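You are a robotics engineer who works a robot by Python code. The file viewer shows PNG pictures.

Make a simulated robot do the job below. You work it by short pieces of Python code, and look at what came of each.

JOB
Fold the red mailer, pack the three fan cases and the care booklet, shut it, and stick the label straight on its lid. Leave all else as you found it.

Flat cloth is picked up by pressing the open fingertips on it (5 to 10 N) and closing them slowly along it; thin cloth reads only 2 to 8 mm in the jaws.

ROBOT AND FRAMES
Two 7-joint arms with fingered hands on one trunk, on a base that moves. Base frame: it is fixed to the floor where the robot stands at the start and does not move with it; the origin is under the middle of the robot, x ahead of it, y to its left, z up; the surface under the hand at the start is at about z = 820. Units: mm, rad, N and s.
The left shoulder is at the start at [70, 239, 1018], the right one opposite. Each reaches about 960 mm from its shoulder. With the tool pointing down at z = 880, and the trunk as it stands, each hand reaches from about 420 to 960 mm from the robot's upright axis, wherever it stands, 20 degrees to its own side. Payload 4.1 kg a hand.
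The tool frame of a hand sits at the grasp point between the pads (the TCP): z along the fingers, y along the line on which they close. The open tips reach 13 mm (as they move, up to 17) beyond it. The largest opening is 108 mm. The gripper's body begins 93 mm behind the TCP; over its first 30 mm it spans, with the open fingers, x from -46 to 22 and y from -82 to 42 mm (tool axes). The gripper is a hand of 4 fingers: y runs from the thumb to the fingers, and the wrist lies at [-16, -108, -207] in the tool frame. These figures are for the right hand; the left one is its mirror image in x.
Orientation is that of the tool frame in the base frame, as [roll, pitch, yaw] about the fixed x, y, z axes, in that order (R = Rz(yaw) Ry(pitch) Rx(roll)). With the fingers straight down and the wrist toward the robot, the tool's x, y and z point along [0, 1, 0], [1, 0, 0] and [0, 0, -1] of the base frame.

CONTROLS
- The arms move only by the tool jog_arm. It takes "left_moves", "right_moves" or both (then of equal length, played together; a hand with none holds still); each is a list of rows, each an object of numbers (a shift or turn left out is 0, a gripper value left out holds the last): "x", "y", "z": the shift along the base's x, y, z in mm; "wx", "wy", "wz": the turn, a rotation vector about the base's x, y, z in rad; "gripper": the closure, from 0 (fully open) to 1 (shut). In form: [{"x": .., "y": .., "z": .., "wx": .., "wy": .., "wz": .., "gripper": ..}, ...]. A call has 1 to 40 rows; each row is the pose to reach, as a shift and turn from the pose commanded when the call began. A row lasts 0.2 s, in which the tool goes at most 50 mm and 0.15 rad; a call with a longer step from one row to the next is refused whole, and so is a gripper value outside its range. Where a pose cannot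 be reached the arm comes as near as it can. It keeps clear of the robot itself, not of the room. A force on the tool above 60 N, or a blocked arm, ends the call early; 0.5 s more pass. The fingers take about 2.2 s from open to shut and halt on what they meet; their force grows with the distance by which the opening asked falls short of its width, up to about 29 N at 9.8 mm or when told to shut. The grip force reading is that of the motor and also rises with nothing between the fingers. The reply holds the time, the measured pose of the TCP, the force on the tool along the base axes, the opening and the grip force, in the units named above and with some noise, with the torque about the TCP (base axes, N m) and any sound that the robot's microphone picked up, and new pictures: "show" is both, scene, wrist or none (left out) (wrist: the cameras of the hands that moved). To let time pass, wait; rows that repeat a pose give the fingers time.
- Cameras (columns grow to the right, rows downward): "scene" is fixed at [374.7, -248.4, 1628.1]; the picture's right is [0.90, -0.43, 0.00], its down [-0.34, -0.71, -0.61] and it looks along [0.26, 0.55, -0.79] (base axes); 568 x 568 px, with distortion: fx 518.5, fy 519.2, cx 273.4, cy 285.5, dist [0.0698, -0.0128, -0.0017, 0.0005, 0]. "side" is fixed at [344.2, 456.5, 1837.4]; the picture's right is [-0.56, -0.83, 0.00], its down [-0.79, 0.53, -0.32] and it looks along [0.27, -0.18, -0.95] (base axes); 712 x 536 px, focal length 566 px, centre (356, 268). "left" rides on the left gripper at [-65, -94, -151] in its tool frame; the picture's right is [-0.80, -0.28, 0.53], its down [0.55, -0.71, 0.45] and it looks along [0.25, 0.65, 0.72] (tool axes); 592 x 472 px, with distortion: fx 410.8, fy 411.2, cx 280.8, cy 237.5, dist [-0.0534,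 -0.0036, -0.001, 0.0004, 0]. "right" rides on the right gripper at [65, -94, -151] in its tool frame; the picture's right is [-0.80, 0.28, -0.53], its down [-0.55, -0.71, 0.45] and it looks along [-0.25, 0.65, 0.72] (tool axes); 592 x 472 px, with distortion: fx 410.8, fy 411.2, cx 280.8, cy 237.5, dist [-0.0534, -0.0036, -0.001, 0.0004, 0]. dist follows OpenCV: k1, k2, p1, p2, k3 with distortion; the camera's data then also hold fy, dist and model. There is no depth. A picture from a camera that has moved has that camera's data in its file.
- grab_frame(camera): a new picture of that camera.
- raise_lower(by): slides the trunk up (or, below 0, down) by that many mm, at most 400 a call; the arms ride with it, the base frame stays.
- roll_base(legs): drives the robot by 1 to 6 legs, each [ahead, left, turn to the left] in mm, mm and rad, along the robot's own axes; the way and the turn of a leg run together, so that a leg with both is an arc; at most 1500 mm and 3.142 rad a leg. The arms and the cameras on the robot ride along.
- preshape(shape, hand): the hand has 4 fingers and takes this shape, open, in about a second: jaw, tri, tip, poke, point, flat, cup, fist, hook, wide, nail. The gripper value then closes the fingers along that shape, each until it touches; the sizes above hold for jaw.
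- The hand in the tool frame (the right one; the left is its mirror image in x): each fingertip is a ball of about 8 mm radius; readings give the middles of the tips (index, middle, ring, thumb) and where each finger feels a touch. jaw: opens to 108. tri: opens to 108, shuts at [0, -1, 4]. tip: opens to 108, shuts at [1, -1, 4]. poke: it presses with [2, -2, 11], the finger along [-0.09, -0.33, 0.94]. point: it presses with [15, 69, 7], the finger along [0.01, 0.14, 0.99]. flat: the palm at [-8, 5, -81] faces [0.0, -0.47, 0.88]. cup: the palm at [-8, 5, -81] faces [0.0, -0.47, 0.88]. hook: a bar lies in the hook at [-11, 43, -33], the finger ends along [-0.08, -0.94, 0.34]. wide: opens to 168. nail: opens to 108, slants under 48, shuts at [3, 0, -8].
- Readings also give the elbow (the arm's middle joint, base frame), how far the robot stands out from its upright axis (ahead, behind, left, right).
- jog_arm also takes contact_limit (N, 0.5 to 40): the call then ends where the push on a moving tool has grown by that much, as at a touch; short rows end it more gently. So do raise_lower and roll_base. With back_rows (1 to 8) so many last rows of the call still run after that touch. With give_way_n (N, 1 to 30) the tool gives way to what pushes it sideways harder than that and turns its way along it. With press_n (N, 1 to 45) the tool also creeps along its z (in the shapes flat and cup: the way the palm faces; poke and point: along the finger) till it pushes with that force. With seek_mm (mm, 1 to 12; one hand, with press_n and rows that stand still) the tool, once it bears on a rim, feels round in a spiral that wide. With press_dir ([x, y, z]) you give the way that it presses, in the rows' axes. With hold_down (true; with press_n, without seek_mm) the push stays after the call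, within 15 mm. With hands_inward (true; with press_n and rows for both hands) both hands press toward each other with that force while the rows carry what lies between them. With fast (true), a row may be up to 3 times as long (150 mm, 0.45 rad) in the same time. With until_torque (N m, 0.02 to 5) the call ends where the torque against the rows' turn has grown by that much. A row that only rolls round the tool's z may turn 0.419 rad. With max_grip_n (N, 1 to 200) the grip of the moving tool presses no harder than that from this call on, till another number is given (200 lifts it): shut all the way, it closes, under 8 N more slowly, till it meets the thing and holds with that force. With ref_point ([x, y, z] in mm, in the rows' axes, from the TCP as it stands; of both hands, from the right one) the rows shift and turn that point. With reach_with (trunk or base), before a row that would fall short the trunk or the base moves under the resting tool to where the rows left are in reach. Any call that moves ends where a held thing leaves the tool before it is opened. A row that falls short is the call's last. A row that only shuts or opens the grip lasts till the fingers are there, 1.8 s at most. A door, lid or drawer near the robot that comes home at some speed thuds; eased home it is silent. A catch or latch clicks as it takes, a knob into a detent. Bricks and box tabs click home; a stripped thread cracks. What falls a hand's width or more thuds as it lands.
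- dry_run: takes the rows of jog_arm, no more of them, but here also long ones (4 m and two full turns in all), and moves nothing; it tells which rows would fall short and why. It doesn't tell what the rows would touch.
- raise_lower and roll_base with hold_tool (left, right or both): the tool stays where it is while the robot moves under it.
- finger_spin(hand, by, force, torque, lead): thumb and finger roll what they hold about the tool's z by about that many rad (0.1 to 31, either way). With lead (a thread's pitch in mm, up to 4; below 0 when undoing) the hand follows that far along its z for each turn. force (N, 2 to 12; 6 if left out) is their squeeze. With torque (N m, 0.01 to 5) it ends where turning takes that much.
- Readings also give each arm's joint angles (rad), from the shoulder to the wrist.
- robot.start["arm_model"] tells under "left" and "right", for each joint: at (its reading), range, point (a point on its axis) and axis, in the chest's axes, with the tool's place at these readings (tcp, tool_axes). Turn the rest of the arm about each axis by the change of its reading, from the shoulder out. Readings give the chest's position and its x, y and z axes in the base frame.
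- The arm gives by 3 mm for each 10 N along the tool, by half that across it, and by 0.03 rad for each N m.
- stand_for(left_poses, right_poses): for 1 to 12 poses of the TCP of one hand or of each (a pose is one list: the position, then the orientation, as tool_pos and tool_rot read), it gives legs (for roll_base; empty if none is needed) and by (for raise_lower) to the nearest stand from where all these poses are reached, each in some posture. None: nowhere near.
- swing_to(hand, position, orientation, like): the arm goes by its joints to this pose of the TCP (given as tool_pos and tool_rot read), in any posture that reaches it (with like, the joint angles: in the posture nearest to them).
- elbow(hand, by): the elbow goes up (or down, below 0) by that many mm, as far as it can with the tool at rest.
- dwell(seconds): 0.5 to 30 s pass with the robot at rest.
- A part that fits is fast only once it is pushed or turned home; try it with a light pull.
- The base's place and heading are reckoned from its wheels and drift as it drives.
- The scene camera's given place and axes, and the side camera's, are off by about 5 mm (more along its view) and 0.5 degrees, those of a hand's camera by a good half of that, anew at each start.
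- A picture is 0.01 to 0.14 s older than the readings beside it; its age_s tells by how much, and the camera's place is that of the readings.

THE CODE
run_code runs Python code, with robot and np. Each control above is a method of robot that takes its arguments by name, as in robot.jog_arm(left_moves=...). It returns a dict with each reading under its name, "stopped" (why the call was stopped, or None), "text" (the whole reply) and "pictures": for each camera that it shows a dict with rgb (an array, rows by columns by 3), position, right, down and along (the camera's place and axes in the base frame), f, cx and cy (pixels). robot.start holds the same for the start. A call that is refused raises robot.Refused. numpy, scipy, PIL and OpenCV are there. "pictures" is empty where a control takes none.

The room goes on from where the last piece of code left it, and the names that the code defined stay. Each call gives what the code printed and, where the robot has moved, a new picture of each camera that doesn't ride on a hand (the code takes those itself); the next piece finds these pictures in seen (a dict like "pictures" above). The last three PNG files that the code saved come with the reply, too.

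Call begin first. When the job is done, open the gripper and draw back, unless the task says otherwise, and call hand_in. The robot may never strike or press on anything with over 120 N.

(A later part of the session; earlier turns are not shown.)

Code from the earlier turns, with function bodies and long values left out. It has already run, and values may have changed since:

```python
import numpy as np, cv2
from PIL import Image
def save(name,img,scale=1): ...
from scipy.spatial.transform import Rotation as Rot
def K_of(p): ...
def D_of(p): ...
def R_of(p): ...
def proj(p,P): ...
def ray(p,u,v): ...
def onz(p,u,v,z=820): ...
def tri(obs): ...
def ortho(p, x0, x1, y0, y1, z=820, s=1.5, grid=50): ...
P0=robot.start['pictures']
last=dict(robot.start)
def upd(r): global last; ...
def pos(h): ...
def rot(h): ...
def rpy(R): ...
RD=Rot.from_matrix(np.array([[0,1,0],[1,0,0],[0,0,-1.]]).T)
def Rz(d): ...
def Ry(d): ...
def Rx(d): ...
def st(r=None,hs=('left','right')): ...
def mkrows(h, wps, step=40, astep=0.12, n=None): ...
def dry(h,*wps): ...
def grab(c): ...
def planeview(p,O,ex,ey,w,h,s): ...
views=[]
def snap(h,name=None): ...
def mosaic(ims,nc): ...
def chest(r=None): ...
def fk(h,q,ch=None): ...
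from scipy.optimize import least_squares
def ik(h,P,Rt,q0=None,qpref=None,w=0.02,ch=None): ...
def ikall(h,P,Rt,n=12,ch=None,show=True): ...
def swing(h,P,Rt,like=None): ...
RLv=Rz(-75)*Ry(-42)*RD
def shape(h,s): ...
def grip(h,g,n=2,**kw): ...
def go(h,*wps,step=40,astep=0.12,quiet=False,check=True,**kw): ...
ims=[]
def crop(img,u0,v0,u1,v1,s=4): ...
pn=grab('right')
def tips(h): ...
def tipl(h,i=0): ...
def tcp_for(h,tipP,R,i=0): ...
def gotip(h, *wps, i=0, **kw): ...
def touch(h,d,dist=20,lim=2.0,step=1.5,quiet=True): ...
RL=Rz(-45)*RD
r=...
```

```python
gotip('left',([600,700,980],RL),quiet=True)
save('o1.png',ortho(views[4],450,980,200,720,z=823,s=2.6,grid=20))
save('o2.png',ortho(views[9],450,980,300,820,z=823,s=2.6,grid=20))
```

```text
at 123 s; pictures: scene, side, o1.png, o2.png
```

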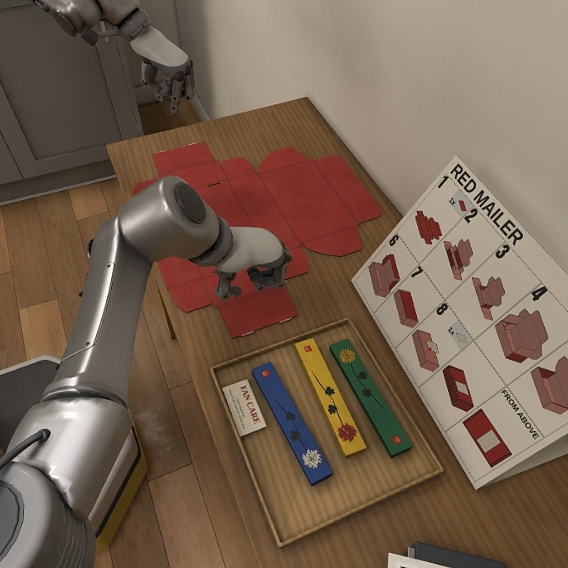

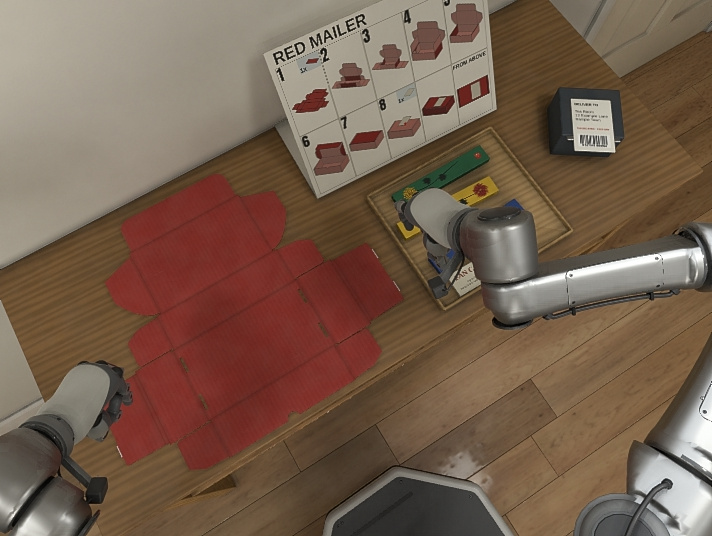

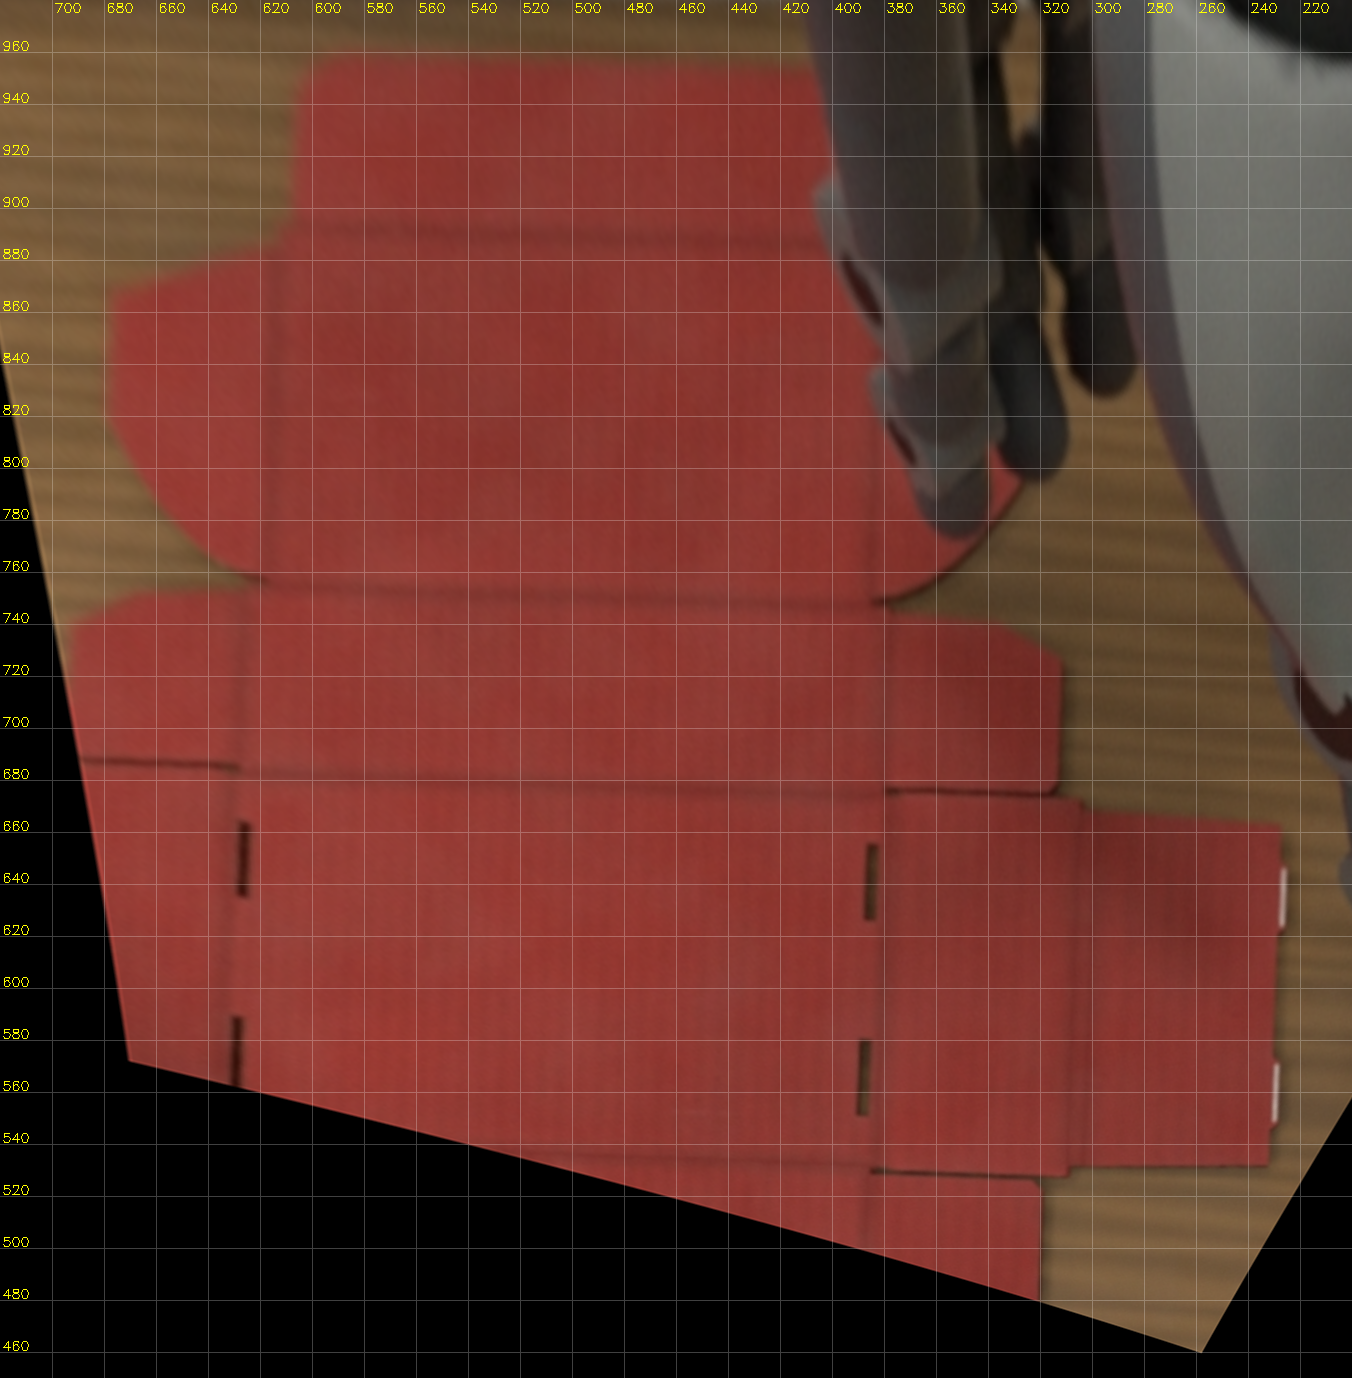

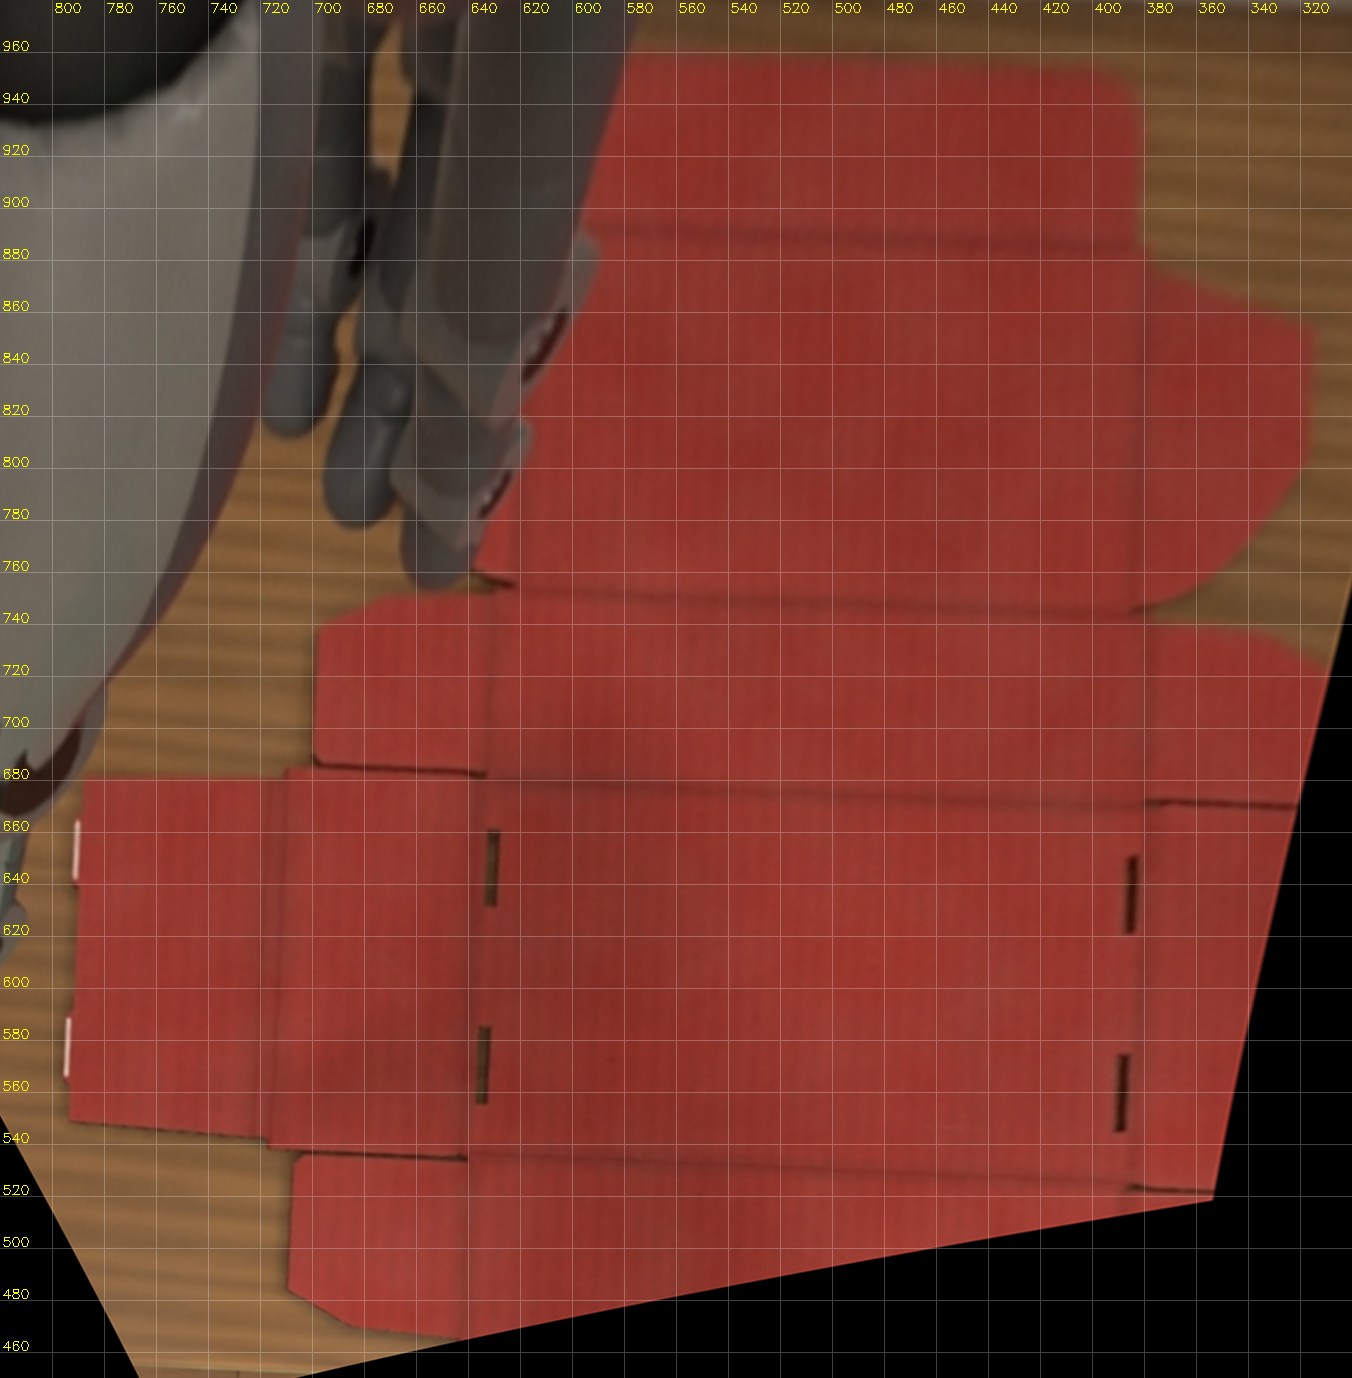

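```python
def shape(h,s):
    r=upd(robot.preshape(shape=s,hand=h));r=upd(robot.dwell(seconds=0.8));return r
shape('right','poke')
for P,Rr in [([560,690,900],Rz(-45)*RD),([640,660,940],Rz(-90)*RD),([560,560,930],RD),([700,720,920],Rz(-70)*Ry(-10)*RD),([520,600,920],Rz(-50)*Ry(15)*RD)]:
    go('left',(P,Rr),quiet=True);views.append(snap('left'))
go('left',([560,850,1030],Rz(-30)*RD))
for P,Rr in [([560,320,900],Rz(45)*RD),([640,350,940],Rz(90)*RD),([560,450,930],RD),([700,330,920],Rz(70)*Ry(-10)*RD),([520,410,920],Rz(50)*Ry(15)*RD)]:
    go('right',(P,Rr),quiet=True);views.append(snap('right'))
go('right',([520,100,1030],Rz(0)*RD))
save('m1.png',mosaic([ortho(v,430,1000,180,830,z=823,s=0.7) for v in views[10:]],4))
```

```text
t 140.5 stopped: None sound: []
  left [ 560.2  851.2 1030.4] [179.7  -0.1  59.9] F [0.0, 0.3, 0.6] gap 0.0 gf 0.1
t 157.6 stopped: None sound: []
  right [ 518.5   98.8 1029.9] [180.    0.1  90. ] F [0.0, 0.0, 0.2] gap 0.0 gf 0.1
at 158 s; pictures: scene, side, m1.png
```

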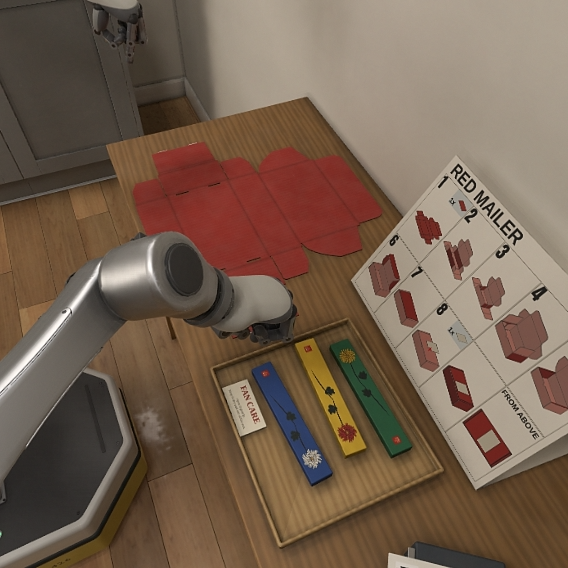

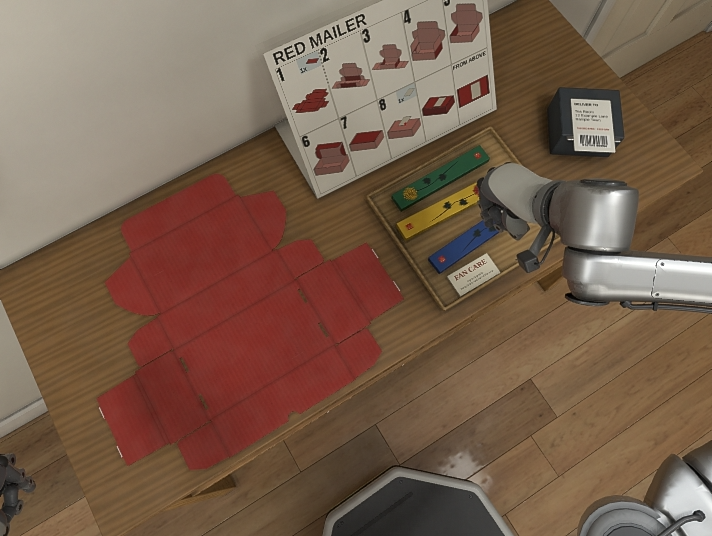

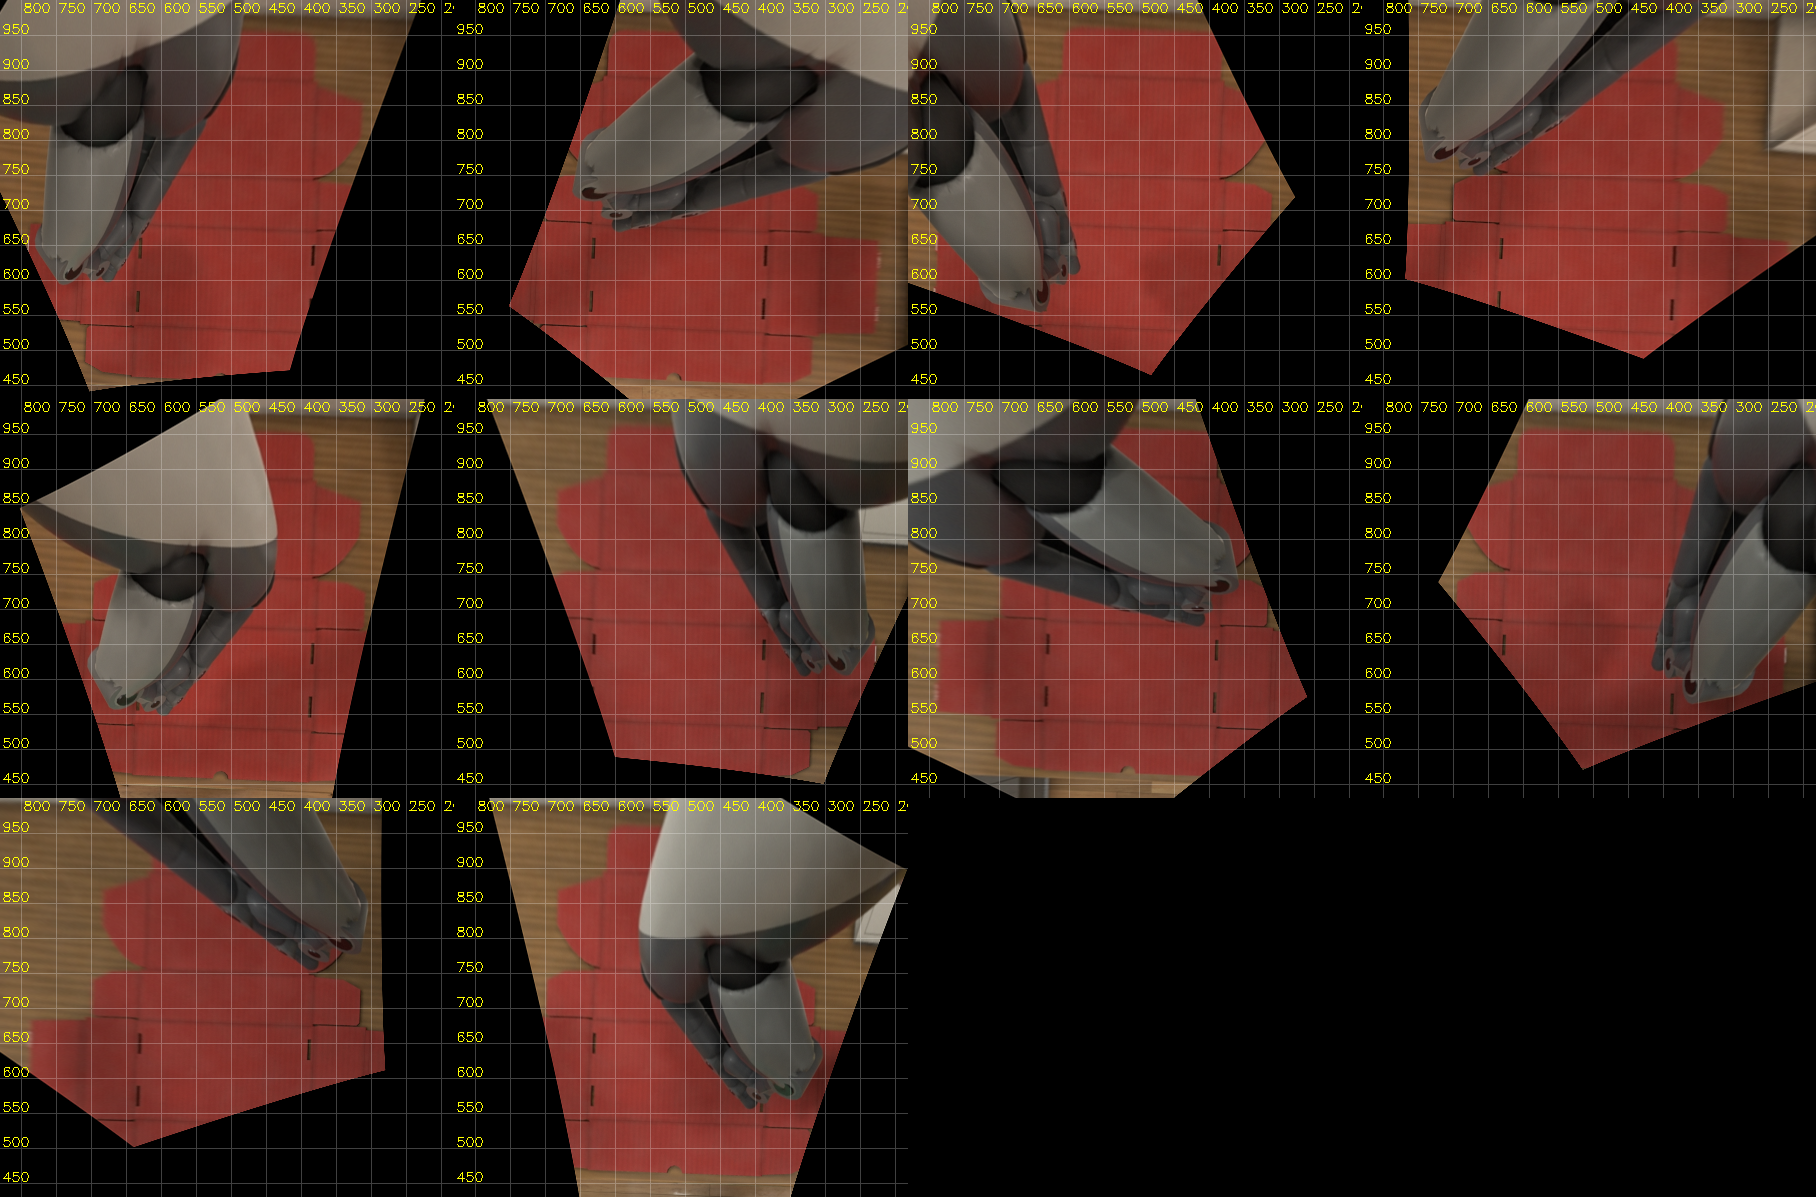

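```python
sd=seen['side'];sc2=seen['scene']
X0,X1,Y0,Y1,S=430,1000,180,830,2.0
def redmap(im):
    f=im.astype(np.float32)+1
    return np.clip(((f[...,0]-f[...,1])/(f[...,0]+f[...,1])-0.18)/0.3,0,1)
def orth(p): return ortho(p,X0,X1,Y0,Y1,z=822.5,s=S,grid=0)
T=redmap(orth(sd))
feats=[(649,622),(573,625),(641,378),(565,381),(460,505),(684,779),(552,784),(663,219),(532,224),(748,378),(756,618),(868,674),(857,310),(955,600),(948,380),(484,698),(474,314),(741,689),(728,305),(888,607),(883,377),(688,695),(541,703),(530,308),(675,302)]
obs=[]
allv=[('side',sd),('scene',sc2),('scene',seen['scene'])][:2]+[(v['h'],v) for v in views]
for vi,(cn,v) in enumerate(allv):
    o=orth(v);I=redmap(o)
    f=o.astype(np.float32)+1; badm=((f[...,0]-f[...,2])/(f[...,0]+f[...,2])<0.17)
    for fi,(x,y) in enumerate(feats):
        r0=int((X1-x)*S);c0=int((Y1-y)*S);w=36;m=22
        if r0-w-m<0 or c0-w-m<0 or r0+w+m>T.shape[0] or c0+w+m>T.shape[1]: continue
        t=T[r0-w:r0+w,c0-w:c0+w];im=I[r0-w-m:r0+w+m,c0-w-m:c0+w+m]
        if badm[r0-w:r0+w,c0-w:c0+w].mean()>0.03: continue
        res=cv2.matchTemplate(im,t,cv2.TM_CCOEFF_NORMED);_,mx,_,(a,b)=cv2.minMaxLoc(res)
        if mx<0.7 or min(a,b)<1 or max(a,b)>=2*m: continue
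        da=0.5*(res[b,a-1]-res[b,a+1])/(res[b,a-1]-2*res[b,a]+res[b,a+1]);db=0.5*(res[b-1,a]-res[b+1,a])/(res[b-1,a]-2*res[b,a]+res[b+1,a])
        Pw=[x-(b+db-m)/S,y-(a+da-m)/S,822.5]
        obs.append((vi,fi,proj(v,Pw)[0]))
print(len(obs),np.bincount([o[0] for o in obs]))
names=['left','right','side','scene']
def corr(p,c):
    q=dict(p);Rm=R_of(p); U,_,Vt=np.linalg.svd(Rm);Rm=U@Vt
    q['position']=np.array(p['position'])+Rm.T@c[:3]
    Rn=Rot.from_rotvec(c[3:]).as_matrix()@Rm
    q['right'],q['down'],q['along']=Rn;return q
nf=len(feats)
def resid(x):
    C={n:x[6*i:6*i+6]*[1,1,1,.001,.001,.001] for i,n in enumerate(names)};F=x[25:].reshape(nf,2);z=x[24]
    out=[]
    for vi,(cn,v) in enumerate(allv):
        oo=[o for o in obs if o[0]==vi]
        if not oo: continue
        P=np.array([[*F[o[1]],z] for o in oo]);uv=np.array([o[2] for o in oo])
        out.append(((proj(corr(v,C[cn]),P)-uv)/(0.4 if cn in('side','scene') else 1.0)).ravel())
    pri=np.r_[x[:3]/3,x[3:6]/5,x[6:9]/3,x[9:12]/5,x[12:15]/8,x[15:18]/9,x[18:21]/8,x[21:24]/9,(z-822.5)/0.7,((F-np.array(feats))/30).ravel()]
    return np.r_[np.concatenate(out),pri]
x0=np.r_[np.zeros(24),822.5,np.array(feats,float).ravel()]
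s=least_squares(resid,x0,loss='soft_l1')
print(np.sqrt(np.mean(resid(x0)**2)),np.sqrt(np.mean(s.fun**2)),np.median(np.abs(s.fun)));print(s.x[:24].reshape(4,6).round(1),s.x[24])
CAL={n:s.x[6*i:6*i+6]*[1,1,1,.001,.001,.001] for i,n in enumerate(names)}
save('o1.png',ortho(corr(sd,CAL['side']),430,1000,180,830,z=823,s=2.4,grid=20))
```

```text
183 [25  2  8  9  9  3 11  9 10  8  8  9  7  9  5  8  8  7  6  5  7 10]
5.204496542074065 0.6358292119642748 0.33216464750294866
[[ 0.2 -1.4  2.7  8.   2.2  4.3]
 [-2.7  0.5 -2.4 -2.8  1.5 -1.1]
 [-3.7  1.9 -0.9  5.4  2.7  1.9]
 [ 0.9 -0.4  0.2 -0.4 -1.  -0.2]] 822.1009866081874
at 158 s; pictures: o1.png
```

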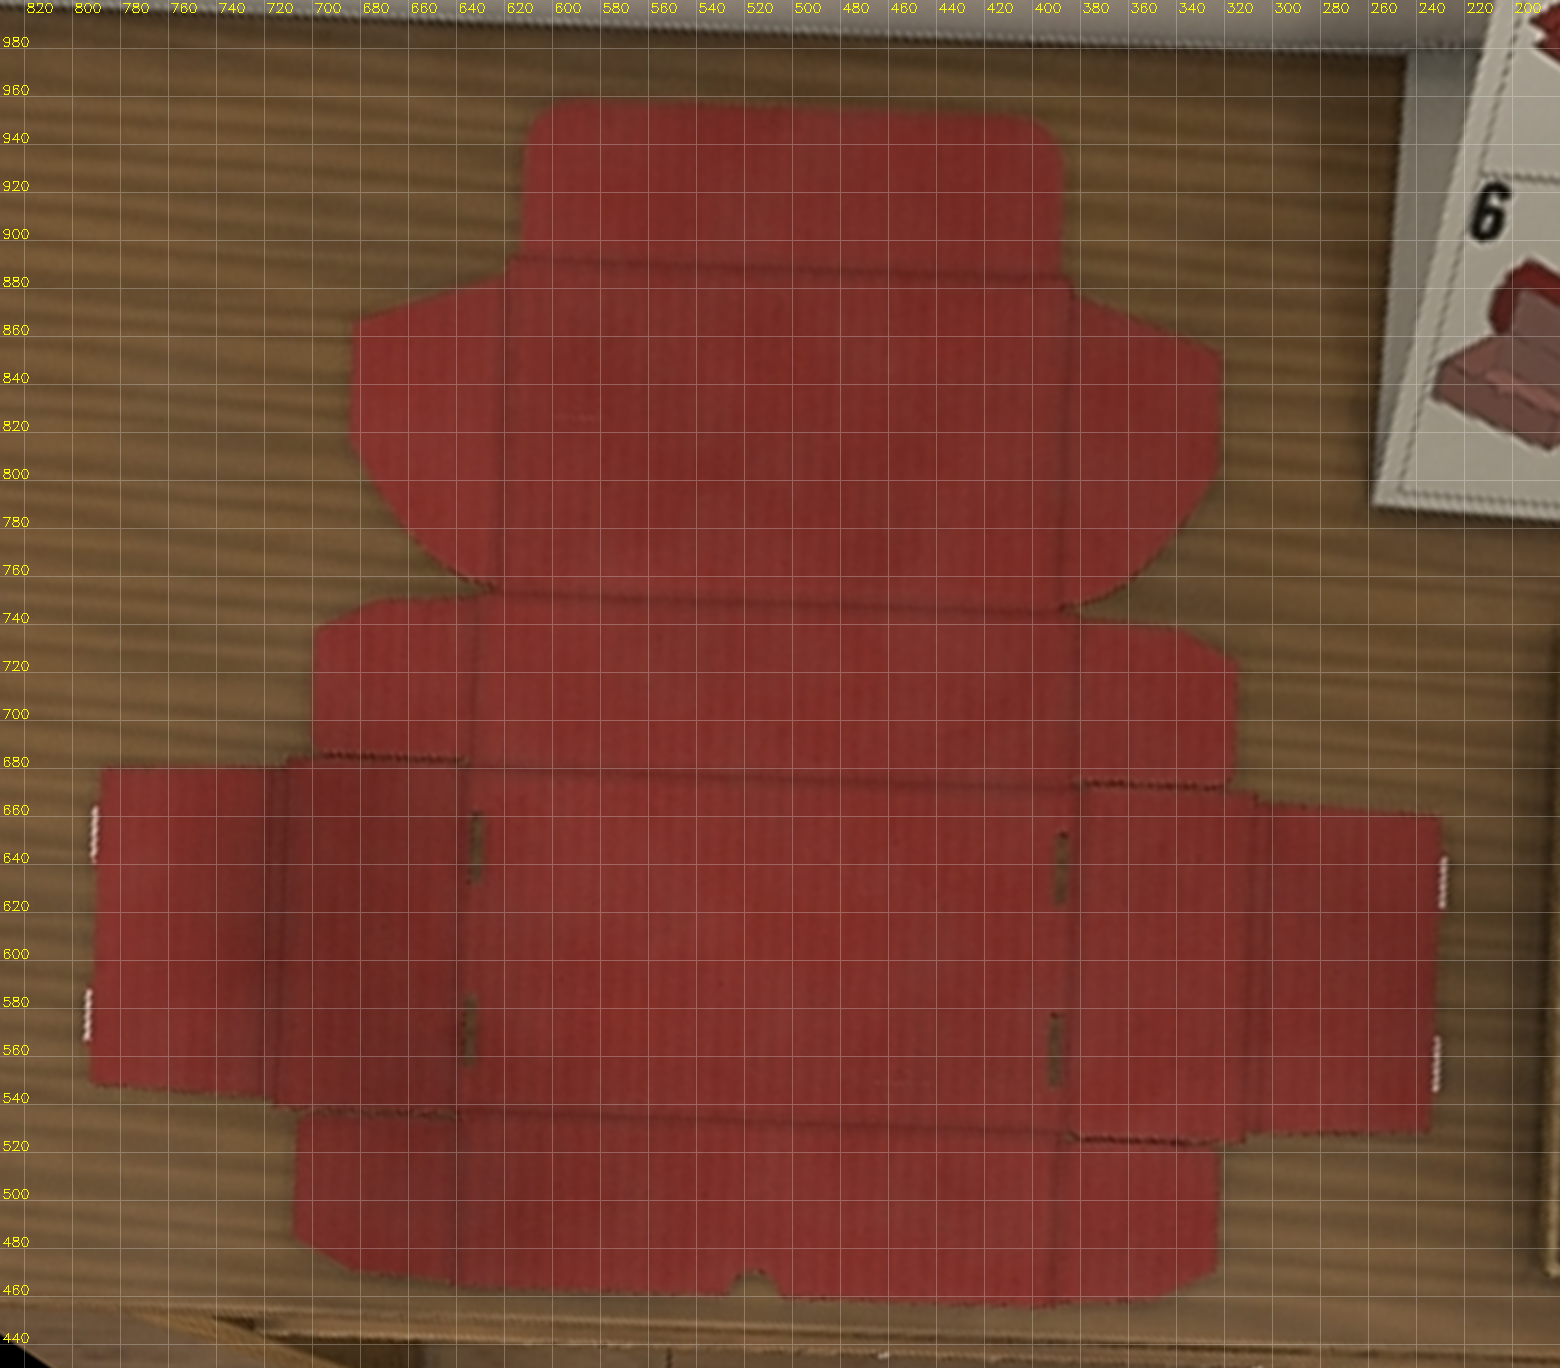

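```python
Fpts=np.c_[s.x[25:].reshape(nf,2),np.full(nf,822.1)]
# scene camera on its own
o=orth(sc2);I=redmap(o);ob=[]
for fi,(x,y) in enumerate(feats):
    r0=int((X1-x)*S);c0=int((Y1-y)*S);w=36;m=24
    if r0-w-m<0 or c0-w-m<0 or r0+w+m>T.shape[0] or c0+w+m>T.shape[1]: continue
    Isc=redmap(orth(P0['scene'])) if False else I
    res=cv2.matchTemplate(Isc[r0-w-m:r0+w+m,c0-w-m:c0+w+m],T[r0-w:r0+w,c0-w:c0+w],cv2.TM_CCOEFF_NORMED);_,mx,_,(a,b)=cv2.minMaxLoc(res)
    if mx>0.72: ob.append((Fpts[fi],proj(sc2,[x-(b-m)/S,y-(a-m)/S,822.5])[0]))
print(len(ob))
def f(c): return np.r_[((proj(corr(sc2,c*[1,1,1,.001,.001,.001]),np.array([o[0] for o in ob]))-np.array([o[1] for o in ob]))/0.5).ravel(),c[:3]/8,c[3:]/9]
ss=least_squares(f,np.zeros(6),loss='soft_l1');print(ss.x,np.median(np.abs(ss.fun)));CAL['scene']=ss.x*[1,1,1,.001,.001,.001]
def cam(c,p=None): 
    q=corr(p if p is not None else grab(c),CAL[c]);q['name']=c;return q
# ---- hinged model
HU,HV,HW=71.5,127.5,73.0
def mir(poly,su=1,sv=1): return [(u*su,v*sv) for u,v in poly]
ear=[(73.5,125.5),(142,125.5),(140,170),(127,194),(75,194)]
dust=[(146,117.5),(152,140),(170,160),(190,173),(208,181),(255,181),(278,117.5)]
PAN={'floor':(None,None,None,[(-HU,-HV),(HU,-HV),(HU,HV),(-HU,HV)]),
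 'front':('floor',(-HU,0),(0,1),[(-HU,-125.5),(-HU,125.5),(-144.5,125.5),(-144.5,10),(-135,0),(-144.5,-10),(-144.5,-125.5)]),
 'back':('floor',(HU,0),(0,-1),[(HU,-125.5),(HU,125.5),(144.5,125.5),(144.5,-125.5)]),
 'lid':('back',(144.5,0),(0,-1),[(144.5,-117.5),(144.5,117.5),(284.5,117.5),(284.5,-117.5)]),
 'tuck':('lid',(284.5,0),(0,-1),[(284.5,-112),(284.5,112),(338,112),(351.5,98),(351.5,-98),(338,-112)])}
for n,sv in(('L',1),('R',-1)):
    PAN['ef'+n]=('front',(0,125.5*sv),(sv,0),mir(ear,-1,sv))
    PAN['eb'+n]=('back',(0,125.5*sv),(sv,0),mir(ear,1,sv))
    PAN['d'+n]=('lid',(0,117.5*sv),(sv,0),mir(dust,1,sv))
    PAN['s'+n]=('floor',(0,HV*sv),(sv,0),mir([(-72.5,HV),(72.5,HV),(72.5,201.5),(-72.5,201.5)],1,sv))
    PAN['r'+n]=('s'+n,(0,201.5*sv),(sv,0),mir([(-69,201.5),(69,201.5),(69,207.5),(-69,207.5)],1,sv))
    PAN['i'+n]=('r'+n,(0,207.5*sv),(sv,0),mir([(-69,207.5),(69,207.5),(66,280.5),(49,280.5),(49,283.5),(27,283.5),(27,280.5),(-27,280.5),(-27,283.5),(-49,283.5),(-49,280.5),(-66,280.5)],1,sv))
B=dict(x=604.8,y=511.0,yaw=-2.05,z=821.3)
def panT(n,B):
    par,pt,ax,_=PAN[n]
    if par is None: return (Rz(B['yaw'])*Ry(B.get('pitch',0))*Rx(B.get('roll',0))).as_matrix(),np.array([B['x'],B['y'],B['z']])
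    Rp,tp=panT(par,B);Rh=Rot.from_rotvec(np.radians(B.get(n,0))*np.array([*ax,0.])).as_matrix();p=np.array([*pt,0.])
    return Rp@Rh,tp+Rp@(p-Rh@p)
def PW(n,u,v,w=0,B_=None,**ov):
    Rm,t=panT(n,{**(B_ or B),**ov});return t+Rm@np.array([u,v,w],float)
def BW(u,v,w=0): return PW('floor',u,v,w)
def toB(P):
    Rm,t=panT('floor',B);return (np.array(P)-t)@Rm
def poly(n,B):
    Rm,t=panT(n,B);return np.array([[u,v,0] for u,v in PAN[n][3]])@Rm.T+t
def overlay(p,B_=None,s=2,box=None,only=None,pts=None):
    B_=B_ or B
    im=np.array(Image.fromarray(p['rgb']).resize((int(p['rgb'].shape[1]*s),int(p['rgb'].shape[0]*s)),Image.BICUBIC))
    def dr(Q,col):
        Q=np.vstack([Q,Q[:1]]);Q=np.vstack([np.linspace(Q[i],Q[i+1],8) for i in range(len(Q)-1)])
        c=(Q-p['position'])@R_of(p).T;ok=(c[:,2]>20)&((c[:,0]**2+c[:,1]**2)<1.5*c[:,2]**2)
        uv=(proj(p,Q)+0.5)*s-0.5
        for i in range(len(Q)-1):
            if ok[i] and ok[i+1]: cv2.line(im,tuple((uv[i]*8).astype(int).tolist()),tuple((uv[i+1]*8).astype(int).tolist()),col,1,cv2.LINE_AA,3)
    for n in PAN:
        if only is None or n in only: dr(poly(n,B_),(0,255,255))
    if only is None or 'floor' in only:
      for su in(1,-1):
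        for sv in(1,-1): dr(np.array([PW('floor',su*u,sv*v,0,B_) for u,v in[(23,119.5),(52,119.5),(52,124.5),(23,124.5)]]),(255,255,0))
    if pts is not None:
        for uv in (proj(p,pts)+0.5)*s-0.5: cv2.circle(im,tuple(uv.astype(int).tolist()),3,(0,255,0),-1)
    if box: im=im[int(box[1]*s):int(box[3]*s),int(box[0]*s):int(box[2]*s)]
    return im
save('o1.png',overlay(cam('side',sd),s=3,box=(70,150,430,490)));save('o2.png',overlay(cam('scene',sc2),s=3,box=(110,120,400,350)));save('o3.png',overlay(cam('left',views[11])))
```

```text
16
[14.04735785 -1.46109166  3.8666      1.18281101  9.1988133   4.4283521 ] 0.377790612997984
at 158 s; pictures: o1.png, o2.png, o3.png
```

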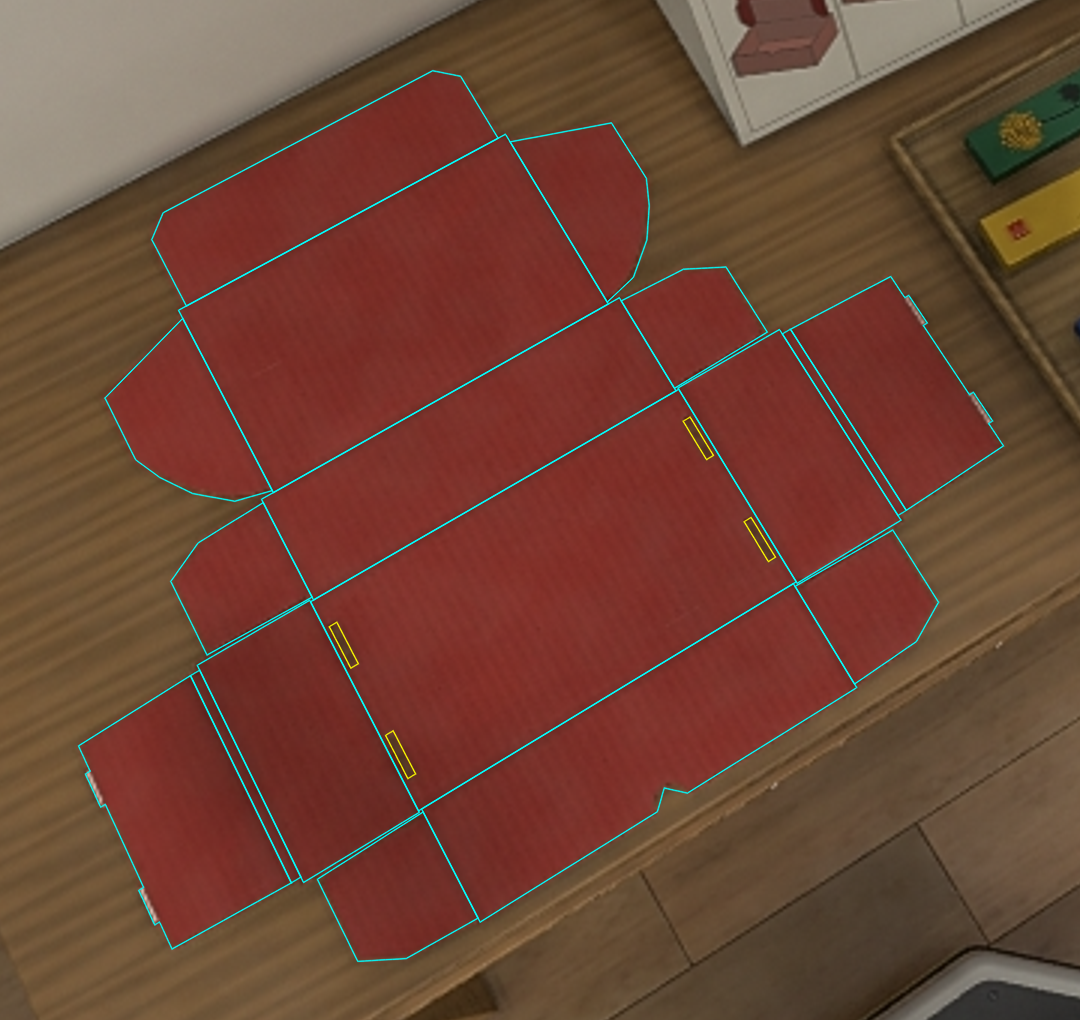

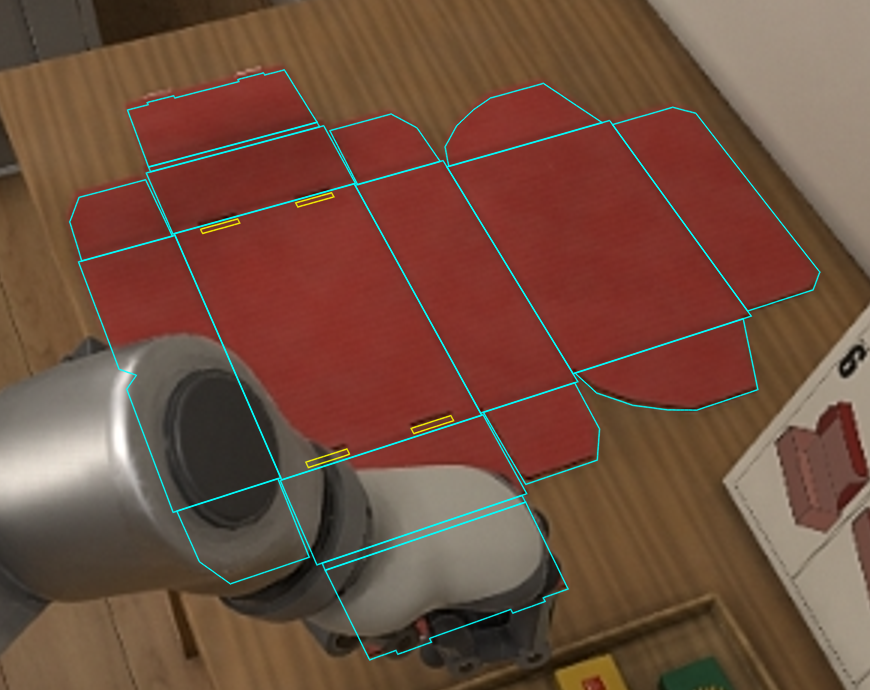

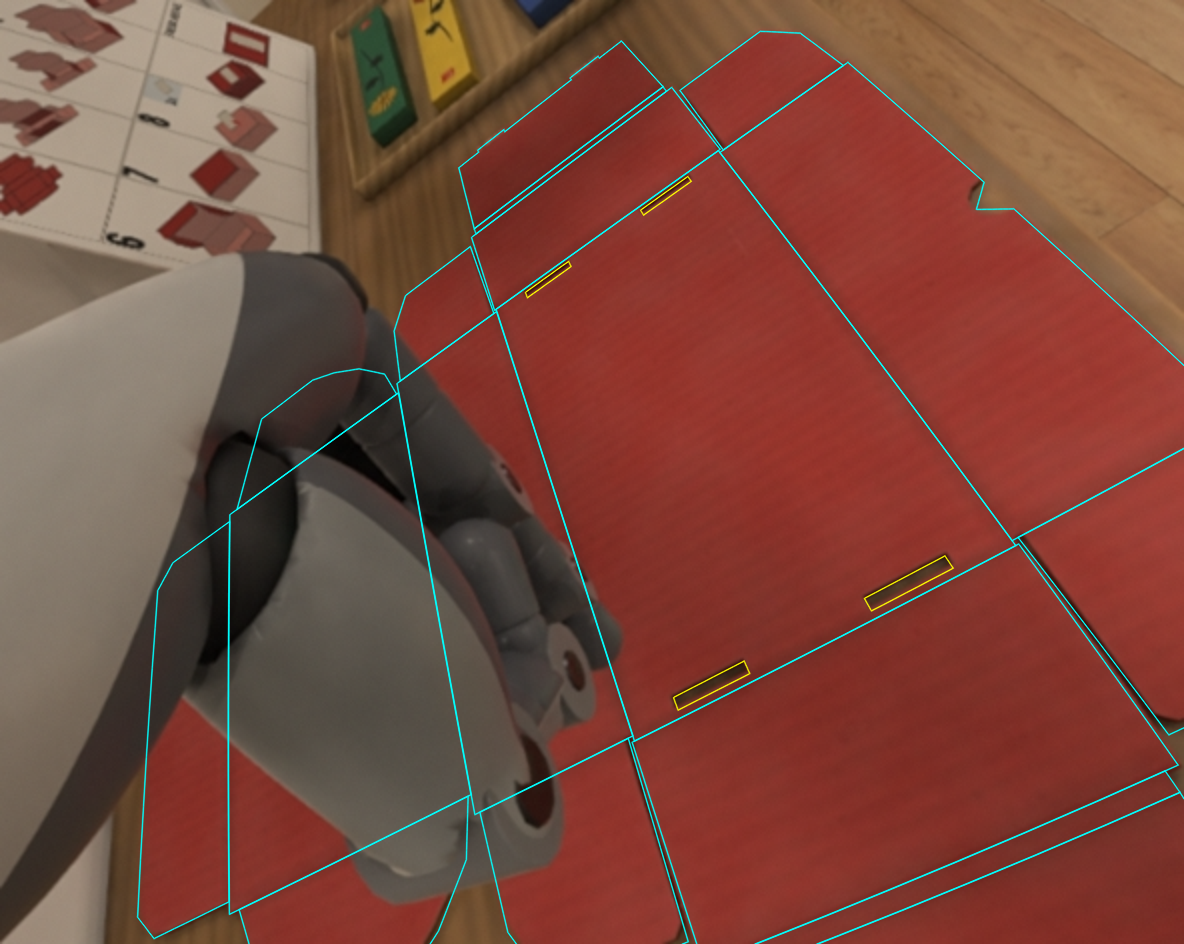

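```python
sc3=cam('scene',sc2);I=redmap(ortho(sc3,X0,X1,Y0,Y1,z=821.5,s=S,grid=0));T2=redmap(ortho(cam('side',sd),X0,X1,Y0,Y1,z=821.5,s=S,grid=0));ob=[]
for (x,y,_) in Fpts:
    r0=int((X1-x)*S);c0=int((Y1-y)*S);w=36;m=20;x=X1-r0/S;y=Y1-c0/S
    if r0-w-m<0 or c0-w-m<0 or r0+w+m>T.shape[0] or c0+w+m>T.shape[1]: continue
    res=cv2.matchTemplate(I[r0-w-m:r0+w+m,c0-w-m:c0+w+m],T2[r0-w:r0+w,c0-w:c0+w],cv2.TM_CCOEFF_NORMED);_,mx,_,(a,b)=cv2.minMaxLoc(res)
    if mx>0.72: ob.append(([x,y,821.5],proj(sc3,[x-(b-m)/S,y-(a-m)/S,821.5])[0]))
ss=least_squares(f,np.zeros(6),loss='soft_l1');print(len(ob),ss.x,np.median(np.abs(ss.fun)));CAL['scene']=ss.x*[1,1,1,.001,.001,.001]
def RB(): return Rz(B['yaw'])
def press(h,n=8,hold=True,k=6,**kw):
    r=upd(robot.jog_arm(**{h+'_moves':[dict(z=0.)]*k},press_n=n,press_dir=[0,0,-1],**({'hold_down':True} if hold else {}),**kw));return r
shape('right','jaw');grip('right',0.3);shape('left','nail');grip('left',0.6);upd(robot.dwell(seconds=0.5))
print(last['right_fingertips'],last['left_fingertips'])
RR=RB()*Rz(70)*RD
go('right',(BW(0,-50,80),RR),(BW(0,-50,20),RR))
r=touch('right',[0,0,-1],15,lim=3);print(tips('right').round(1))
r=press('right',10);st(r);print(tips('right').round(1))
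RLn=RB()*Rz(-90)*Ry(-8)*RD
gotip('left',(BW(0,296,80),RLn),(BW(0,296,20),RLn),i=3)
r=touch('left',[0,0,-1],18,lim=2,step=1);st(r);print(toB(tips('left')).round(1));print(r['text'])
save('l.png',overlay(cam('left')));save('r.png',overlay(cam('right')))
```

```text
16 [ 2.29859298 -6.00376917  4.22430292  6.46591332 -2.57019327  9.24869098] 0.2869829346805197
[[7.8, 45.1, 4.8], [-9.2, 46.2, 3.7], [-27.8, 45.9, 0.2], [-5.0, -45.3, 3.2]] [[-0.7, 30.4, -7.9], [9.5, -4.3, -50.1], [27.3, -7.7, -59.2], [0.4, -30.3, -8.9]]
t 169.0 stopped: None sound: []
  right [602.1 459.2 841.2] [180.    0.  158.1] F [0.0, 0.6, -0.4] gap 77.0 gf 0.1
[[612.2 506.1 831.1]
 [629.  500.2 830.8]
 [645.5 493.5 835.8]
 [590.3 417.4 832.5]]
t 172.4 stopped: None sound: []
  left [ 558.8  851.6 1029.8] [179.7  -0.1  59.9] F [0.0, 0.2, 0.0] gap 43.9 gf 0.1
  right [603.9 461.3 835.3] [179.6   0.2 158.1] F [0.5, -0.2, 9.3] gap 76.7 gf 0.1
[[612.3 506.2 830.7]
 [630.1 499.1 832.1]
 [646.8 493.5 835.5]
 [591.3 416.1 831.9]]
t 175.9 stopped: None sound: []
  left [614.3 774.6 836.5] [171.9   0.2  -2.1] F [-1.0, -0.3, 0.0] gap 43.9 gf 0.0
t 179.4 stopped: stopped in row 15 (left hand): the force on the tool changed by as much as was asked; the commanded pose now lies on the row's line, as far along as the tool got sound: []
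  left [615.2 774.4 824.7] [172.    0.2  -2.1] F [-0.6, 0.1, 0.9] gap 43.6 gf 0.1
  right [604.  460.9 835.5] [179.9  -0.1 158. ] F [0.5, 0.0, 9.2] gap 69.1 gf 1.3
[[  0.3 234.6  15.5]
 [ 10.7 274.8  52.4]
 [ 28.5 279.5  60.8]
 [  1.4 294.8   8. ]]
clock: 179.4
left_tool_pos: [615.2, 774.4, 824.7]
left_tool_rot: [3.002, 0.004, -0.036]
left_wrist_force: [-0.6, 0.1, 0.9]
left_torque: [0.0, 0.02, 0.04]
left_finger_gap: 43.6
left_finger_force: 0.1
left_shape: nail
left_fingertips: [[-0.7, 30.4, -7.9], [9.5, -4.3, -50.1], [27.3, -7.7, -59.2], [0.4, -30.3, -8.9]]
left_touch: [-, -, -, [-4.4, -25.7, 0.7]]
left_joint angles: [1.176, 1.216, -1.281, 1.62, 2.328, -1.002, -1.264]
left_elbow: [335.0, 1037.8, 1125.4]
right_tool_pos: [604.0, 460.9, 835.5]
right_tool_rot: [3.14, -0.001, 2.757]
right_wrist_force: [0.5, 0.0, 9.2]
right_still pressing with: 10
right_torque: [0.04, 0.0, -0.01]
right_finger_gap: 69.1
right_finger_force: 1.3
right_shape: jaw
right_fingertips: [[7.4, 40.8, 3.5], [-10.2, 44.8, 3.5], [-27.8, 45.9, 0.2], [-3.9, -41.1, 3.1]]
right_touch: [[12.8, 44.1, 13.2], [-12.8, 44.1, 13.1], -, [-1.3, -45.7, 11.8]]
right_joint angles: [1.368, 0.916, -1.517, 2.002, 1.264, -0.654, 0.295]
right_elbow: [416.2, 62.8, 1127.0]
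left joints allow a turn about the tool's z of: [2.269, -0.698]
trunk travel left (down, up): [-623.0, 317.0]
robot x, y, heading: [1.7, 501.1, -0.001]
stands out: [680.0, 289.0, 611.0, 514.0]
chest position: [6.3, 501.3, 1115.4]
chest axes: [[1.0, -0.002, -0.0035], [0.002, 1.0, -0.0008], [0.0035, 0.0008, 1.0]]
stopped in row 15 (left hand): the force on the tool changed by as much as was asked; the commanded pose now lies on the row's line, as far along as the tool got
at 179 s; pictures: scene, side, l.png, r.png
```

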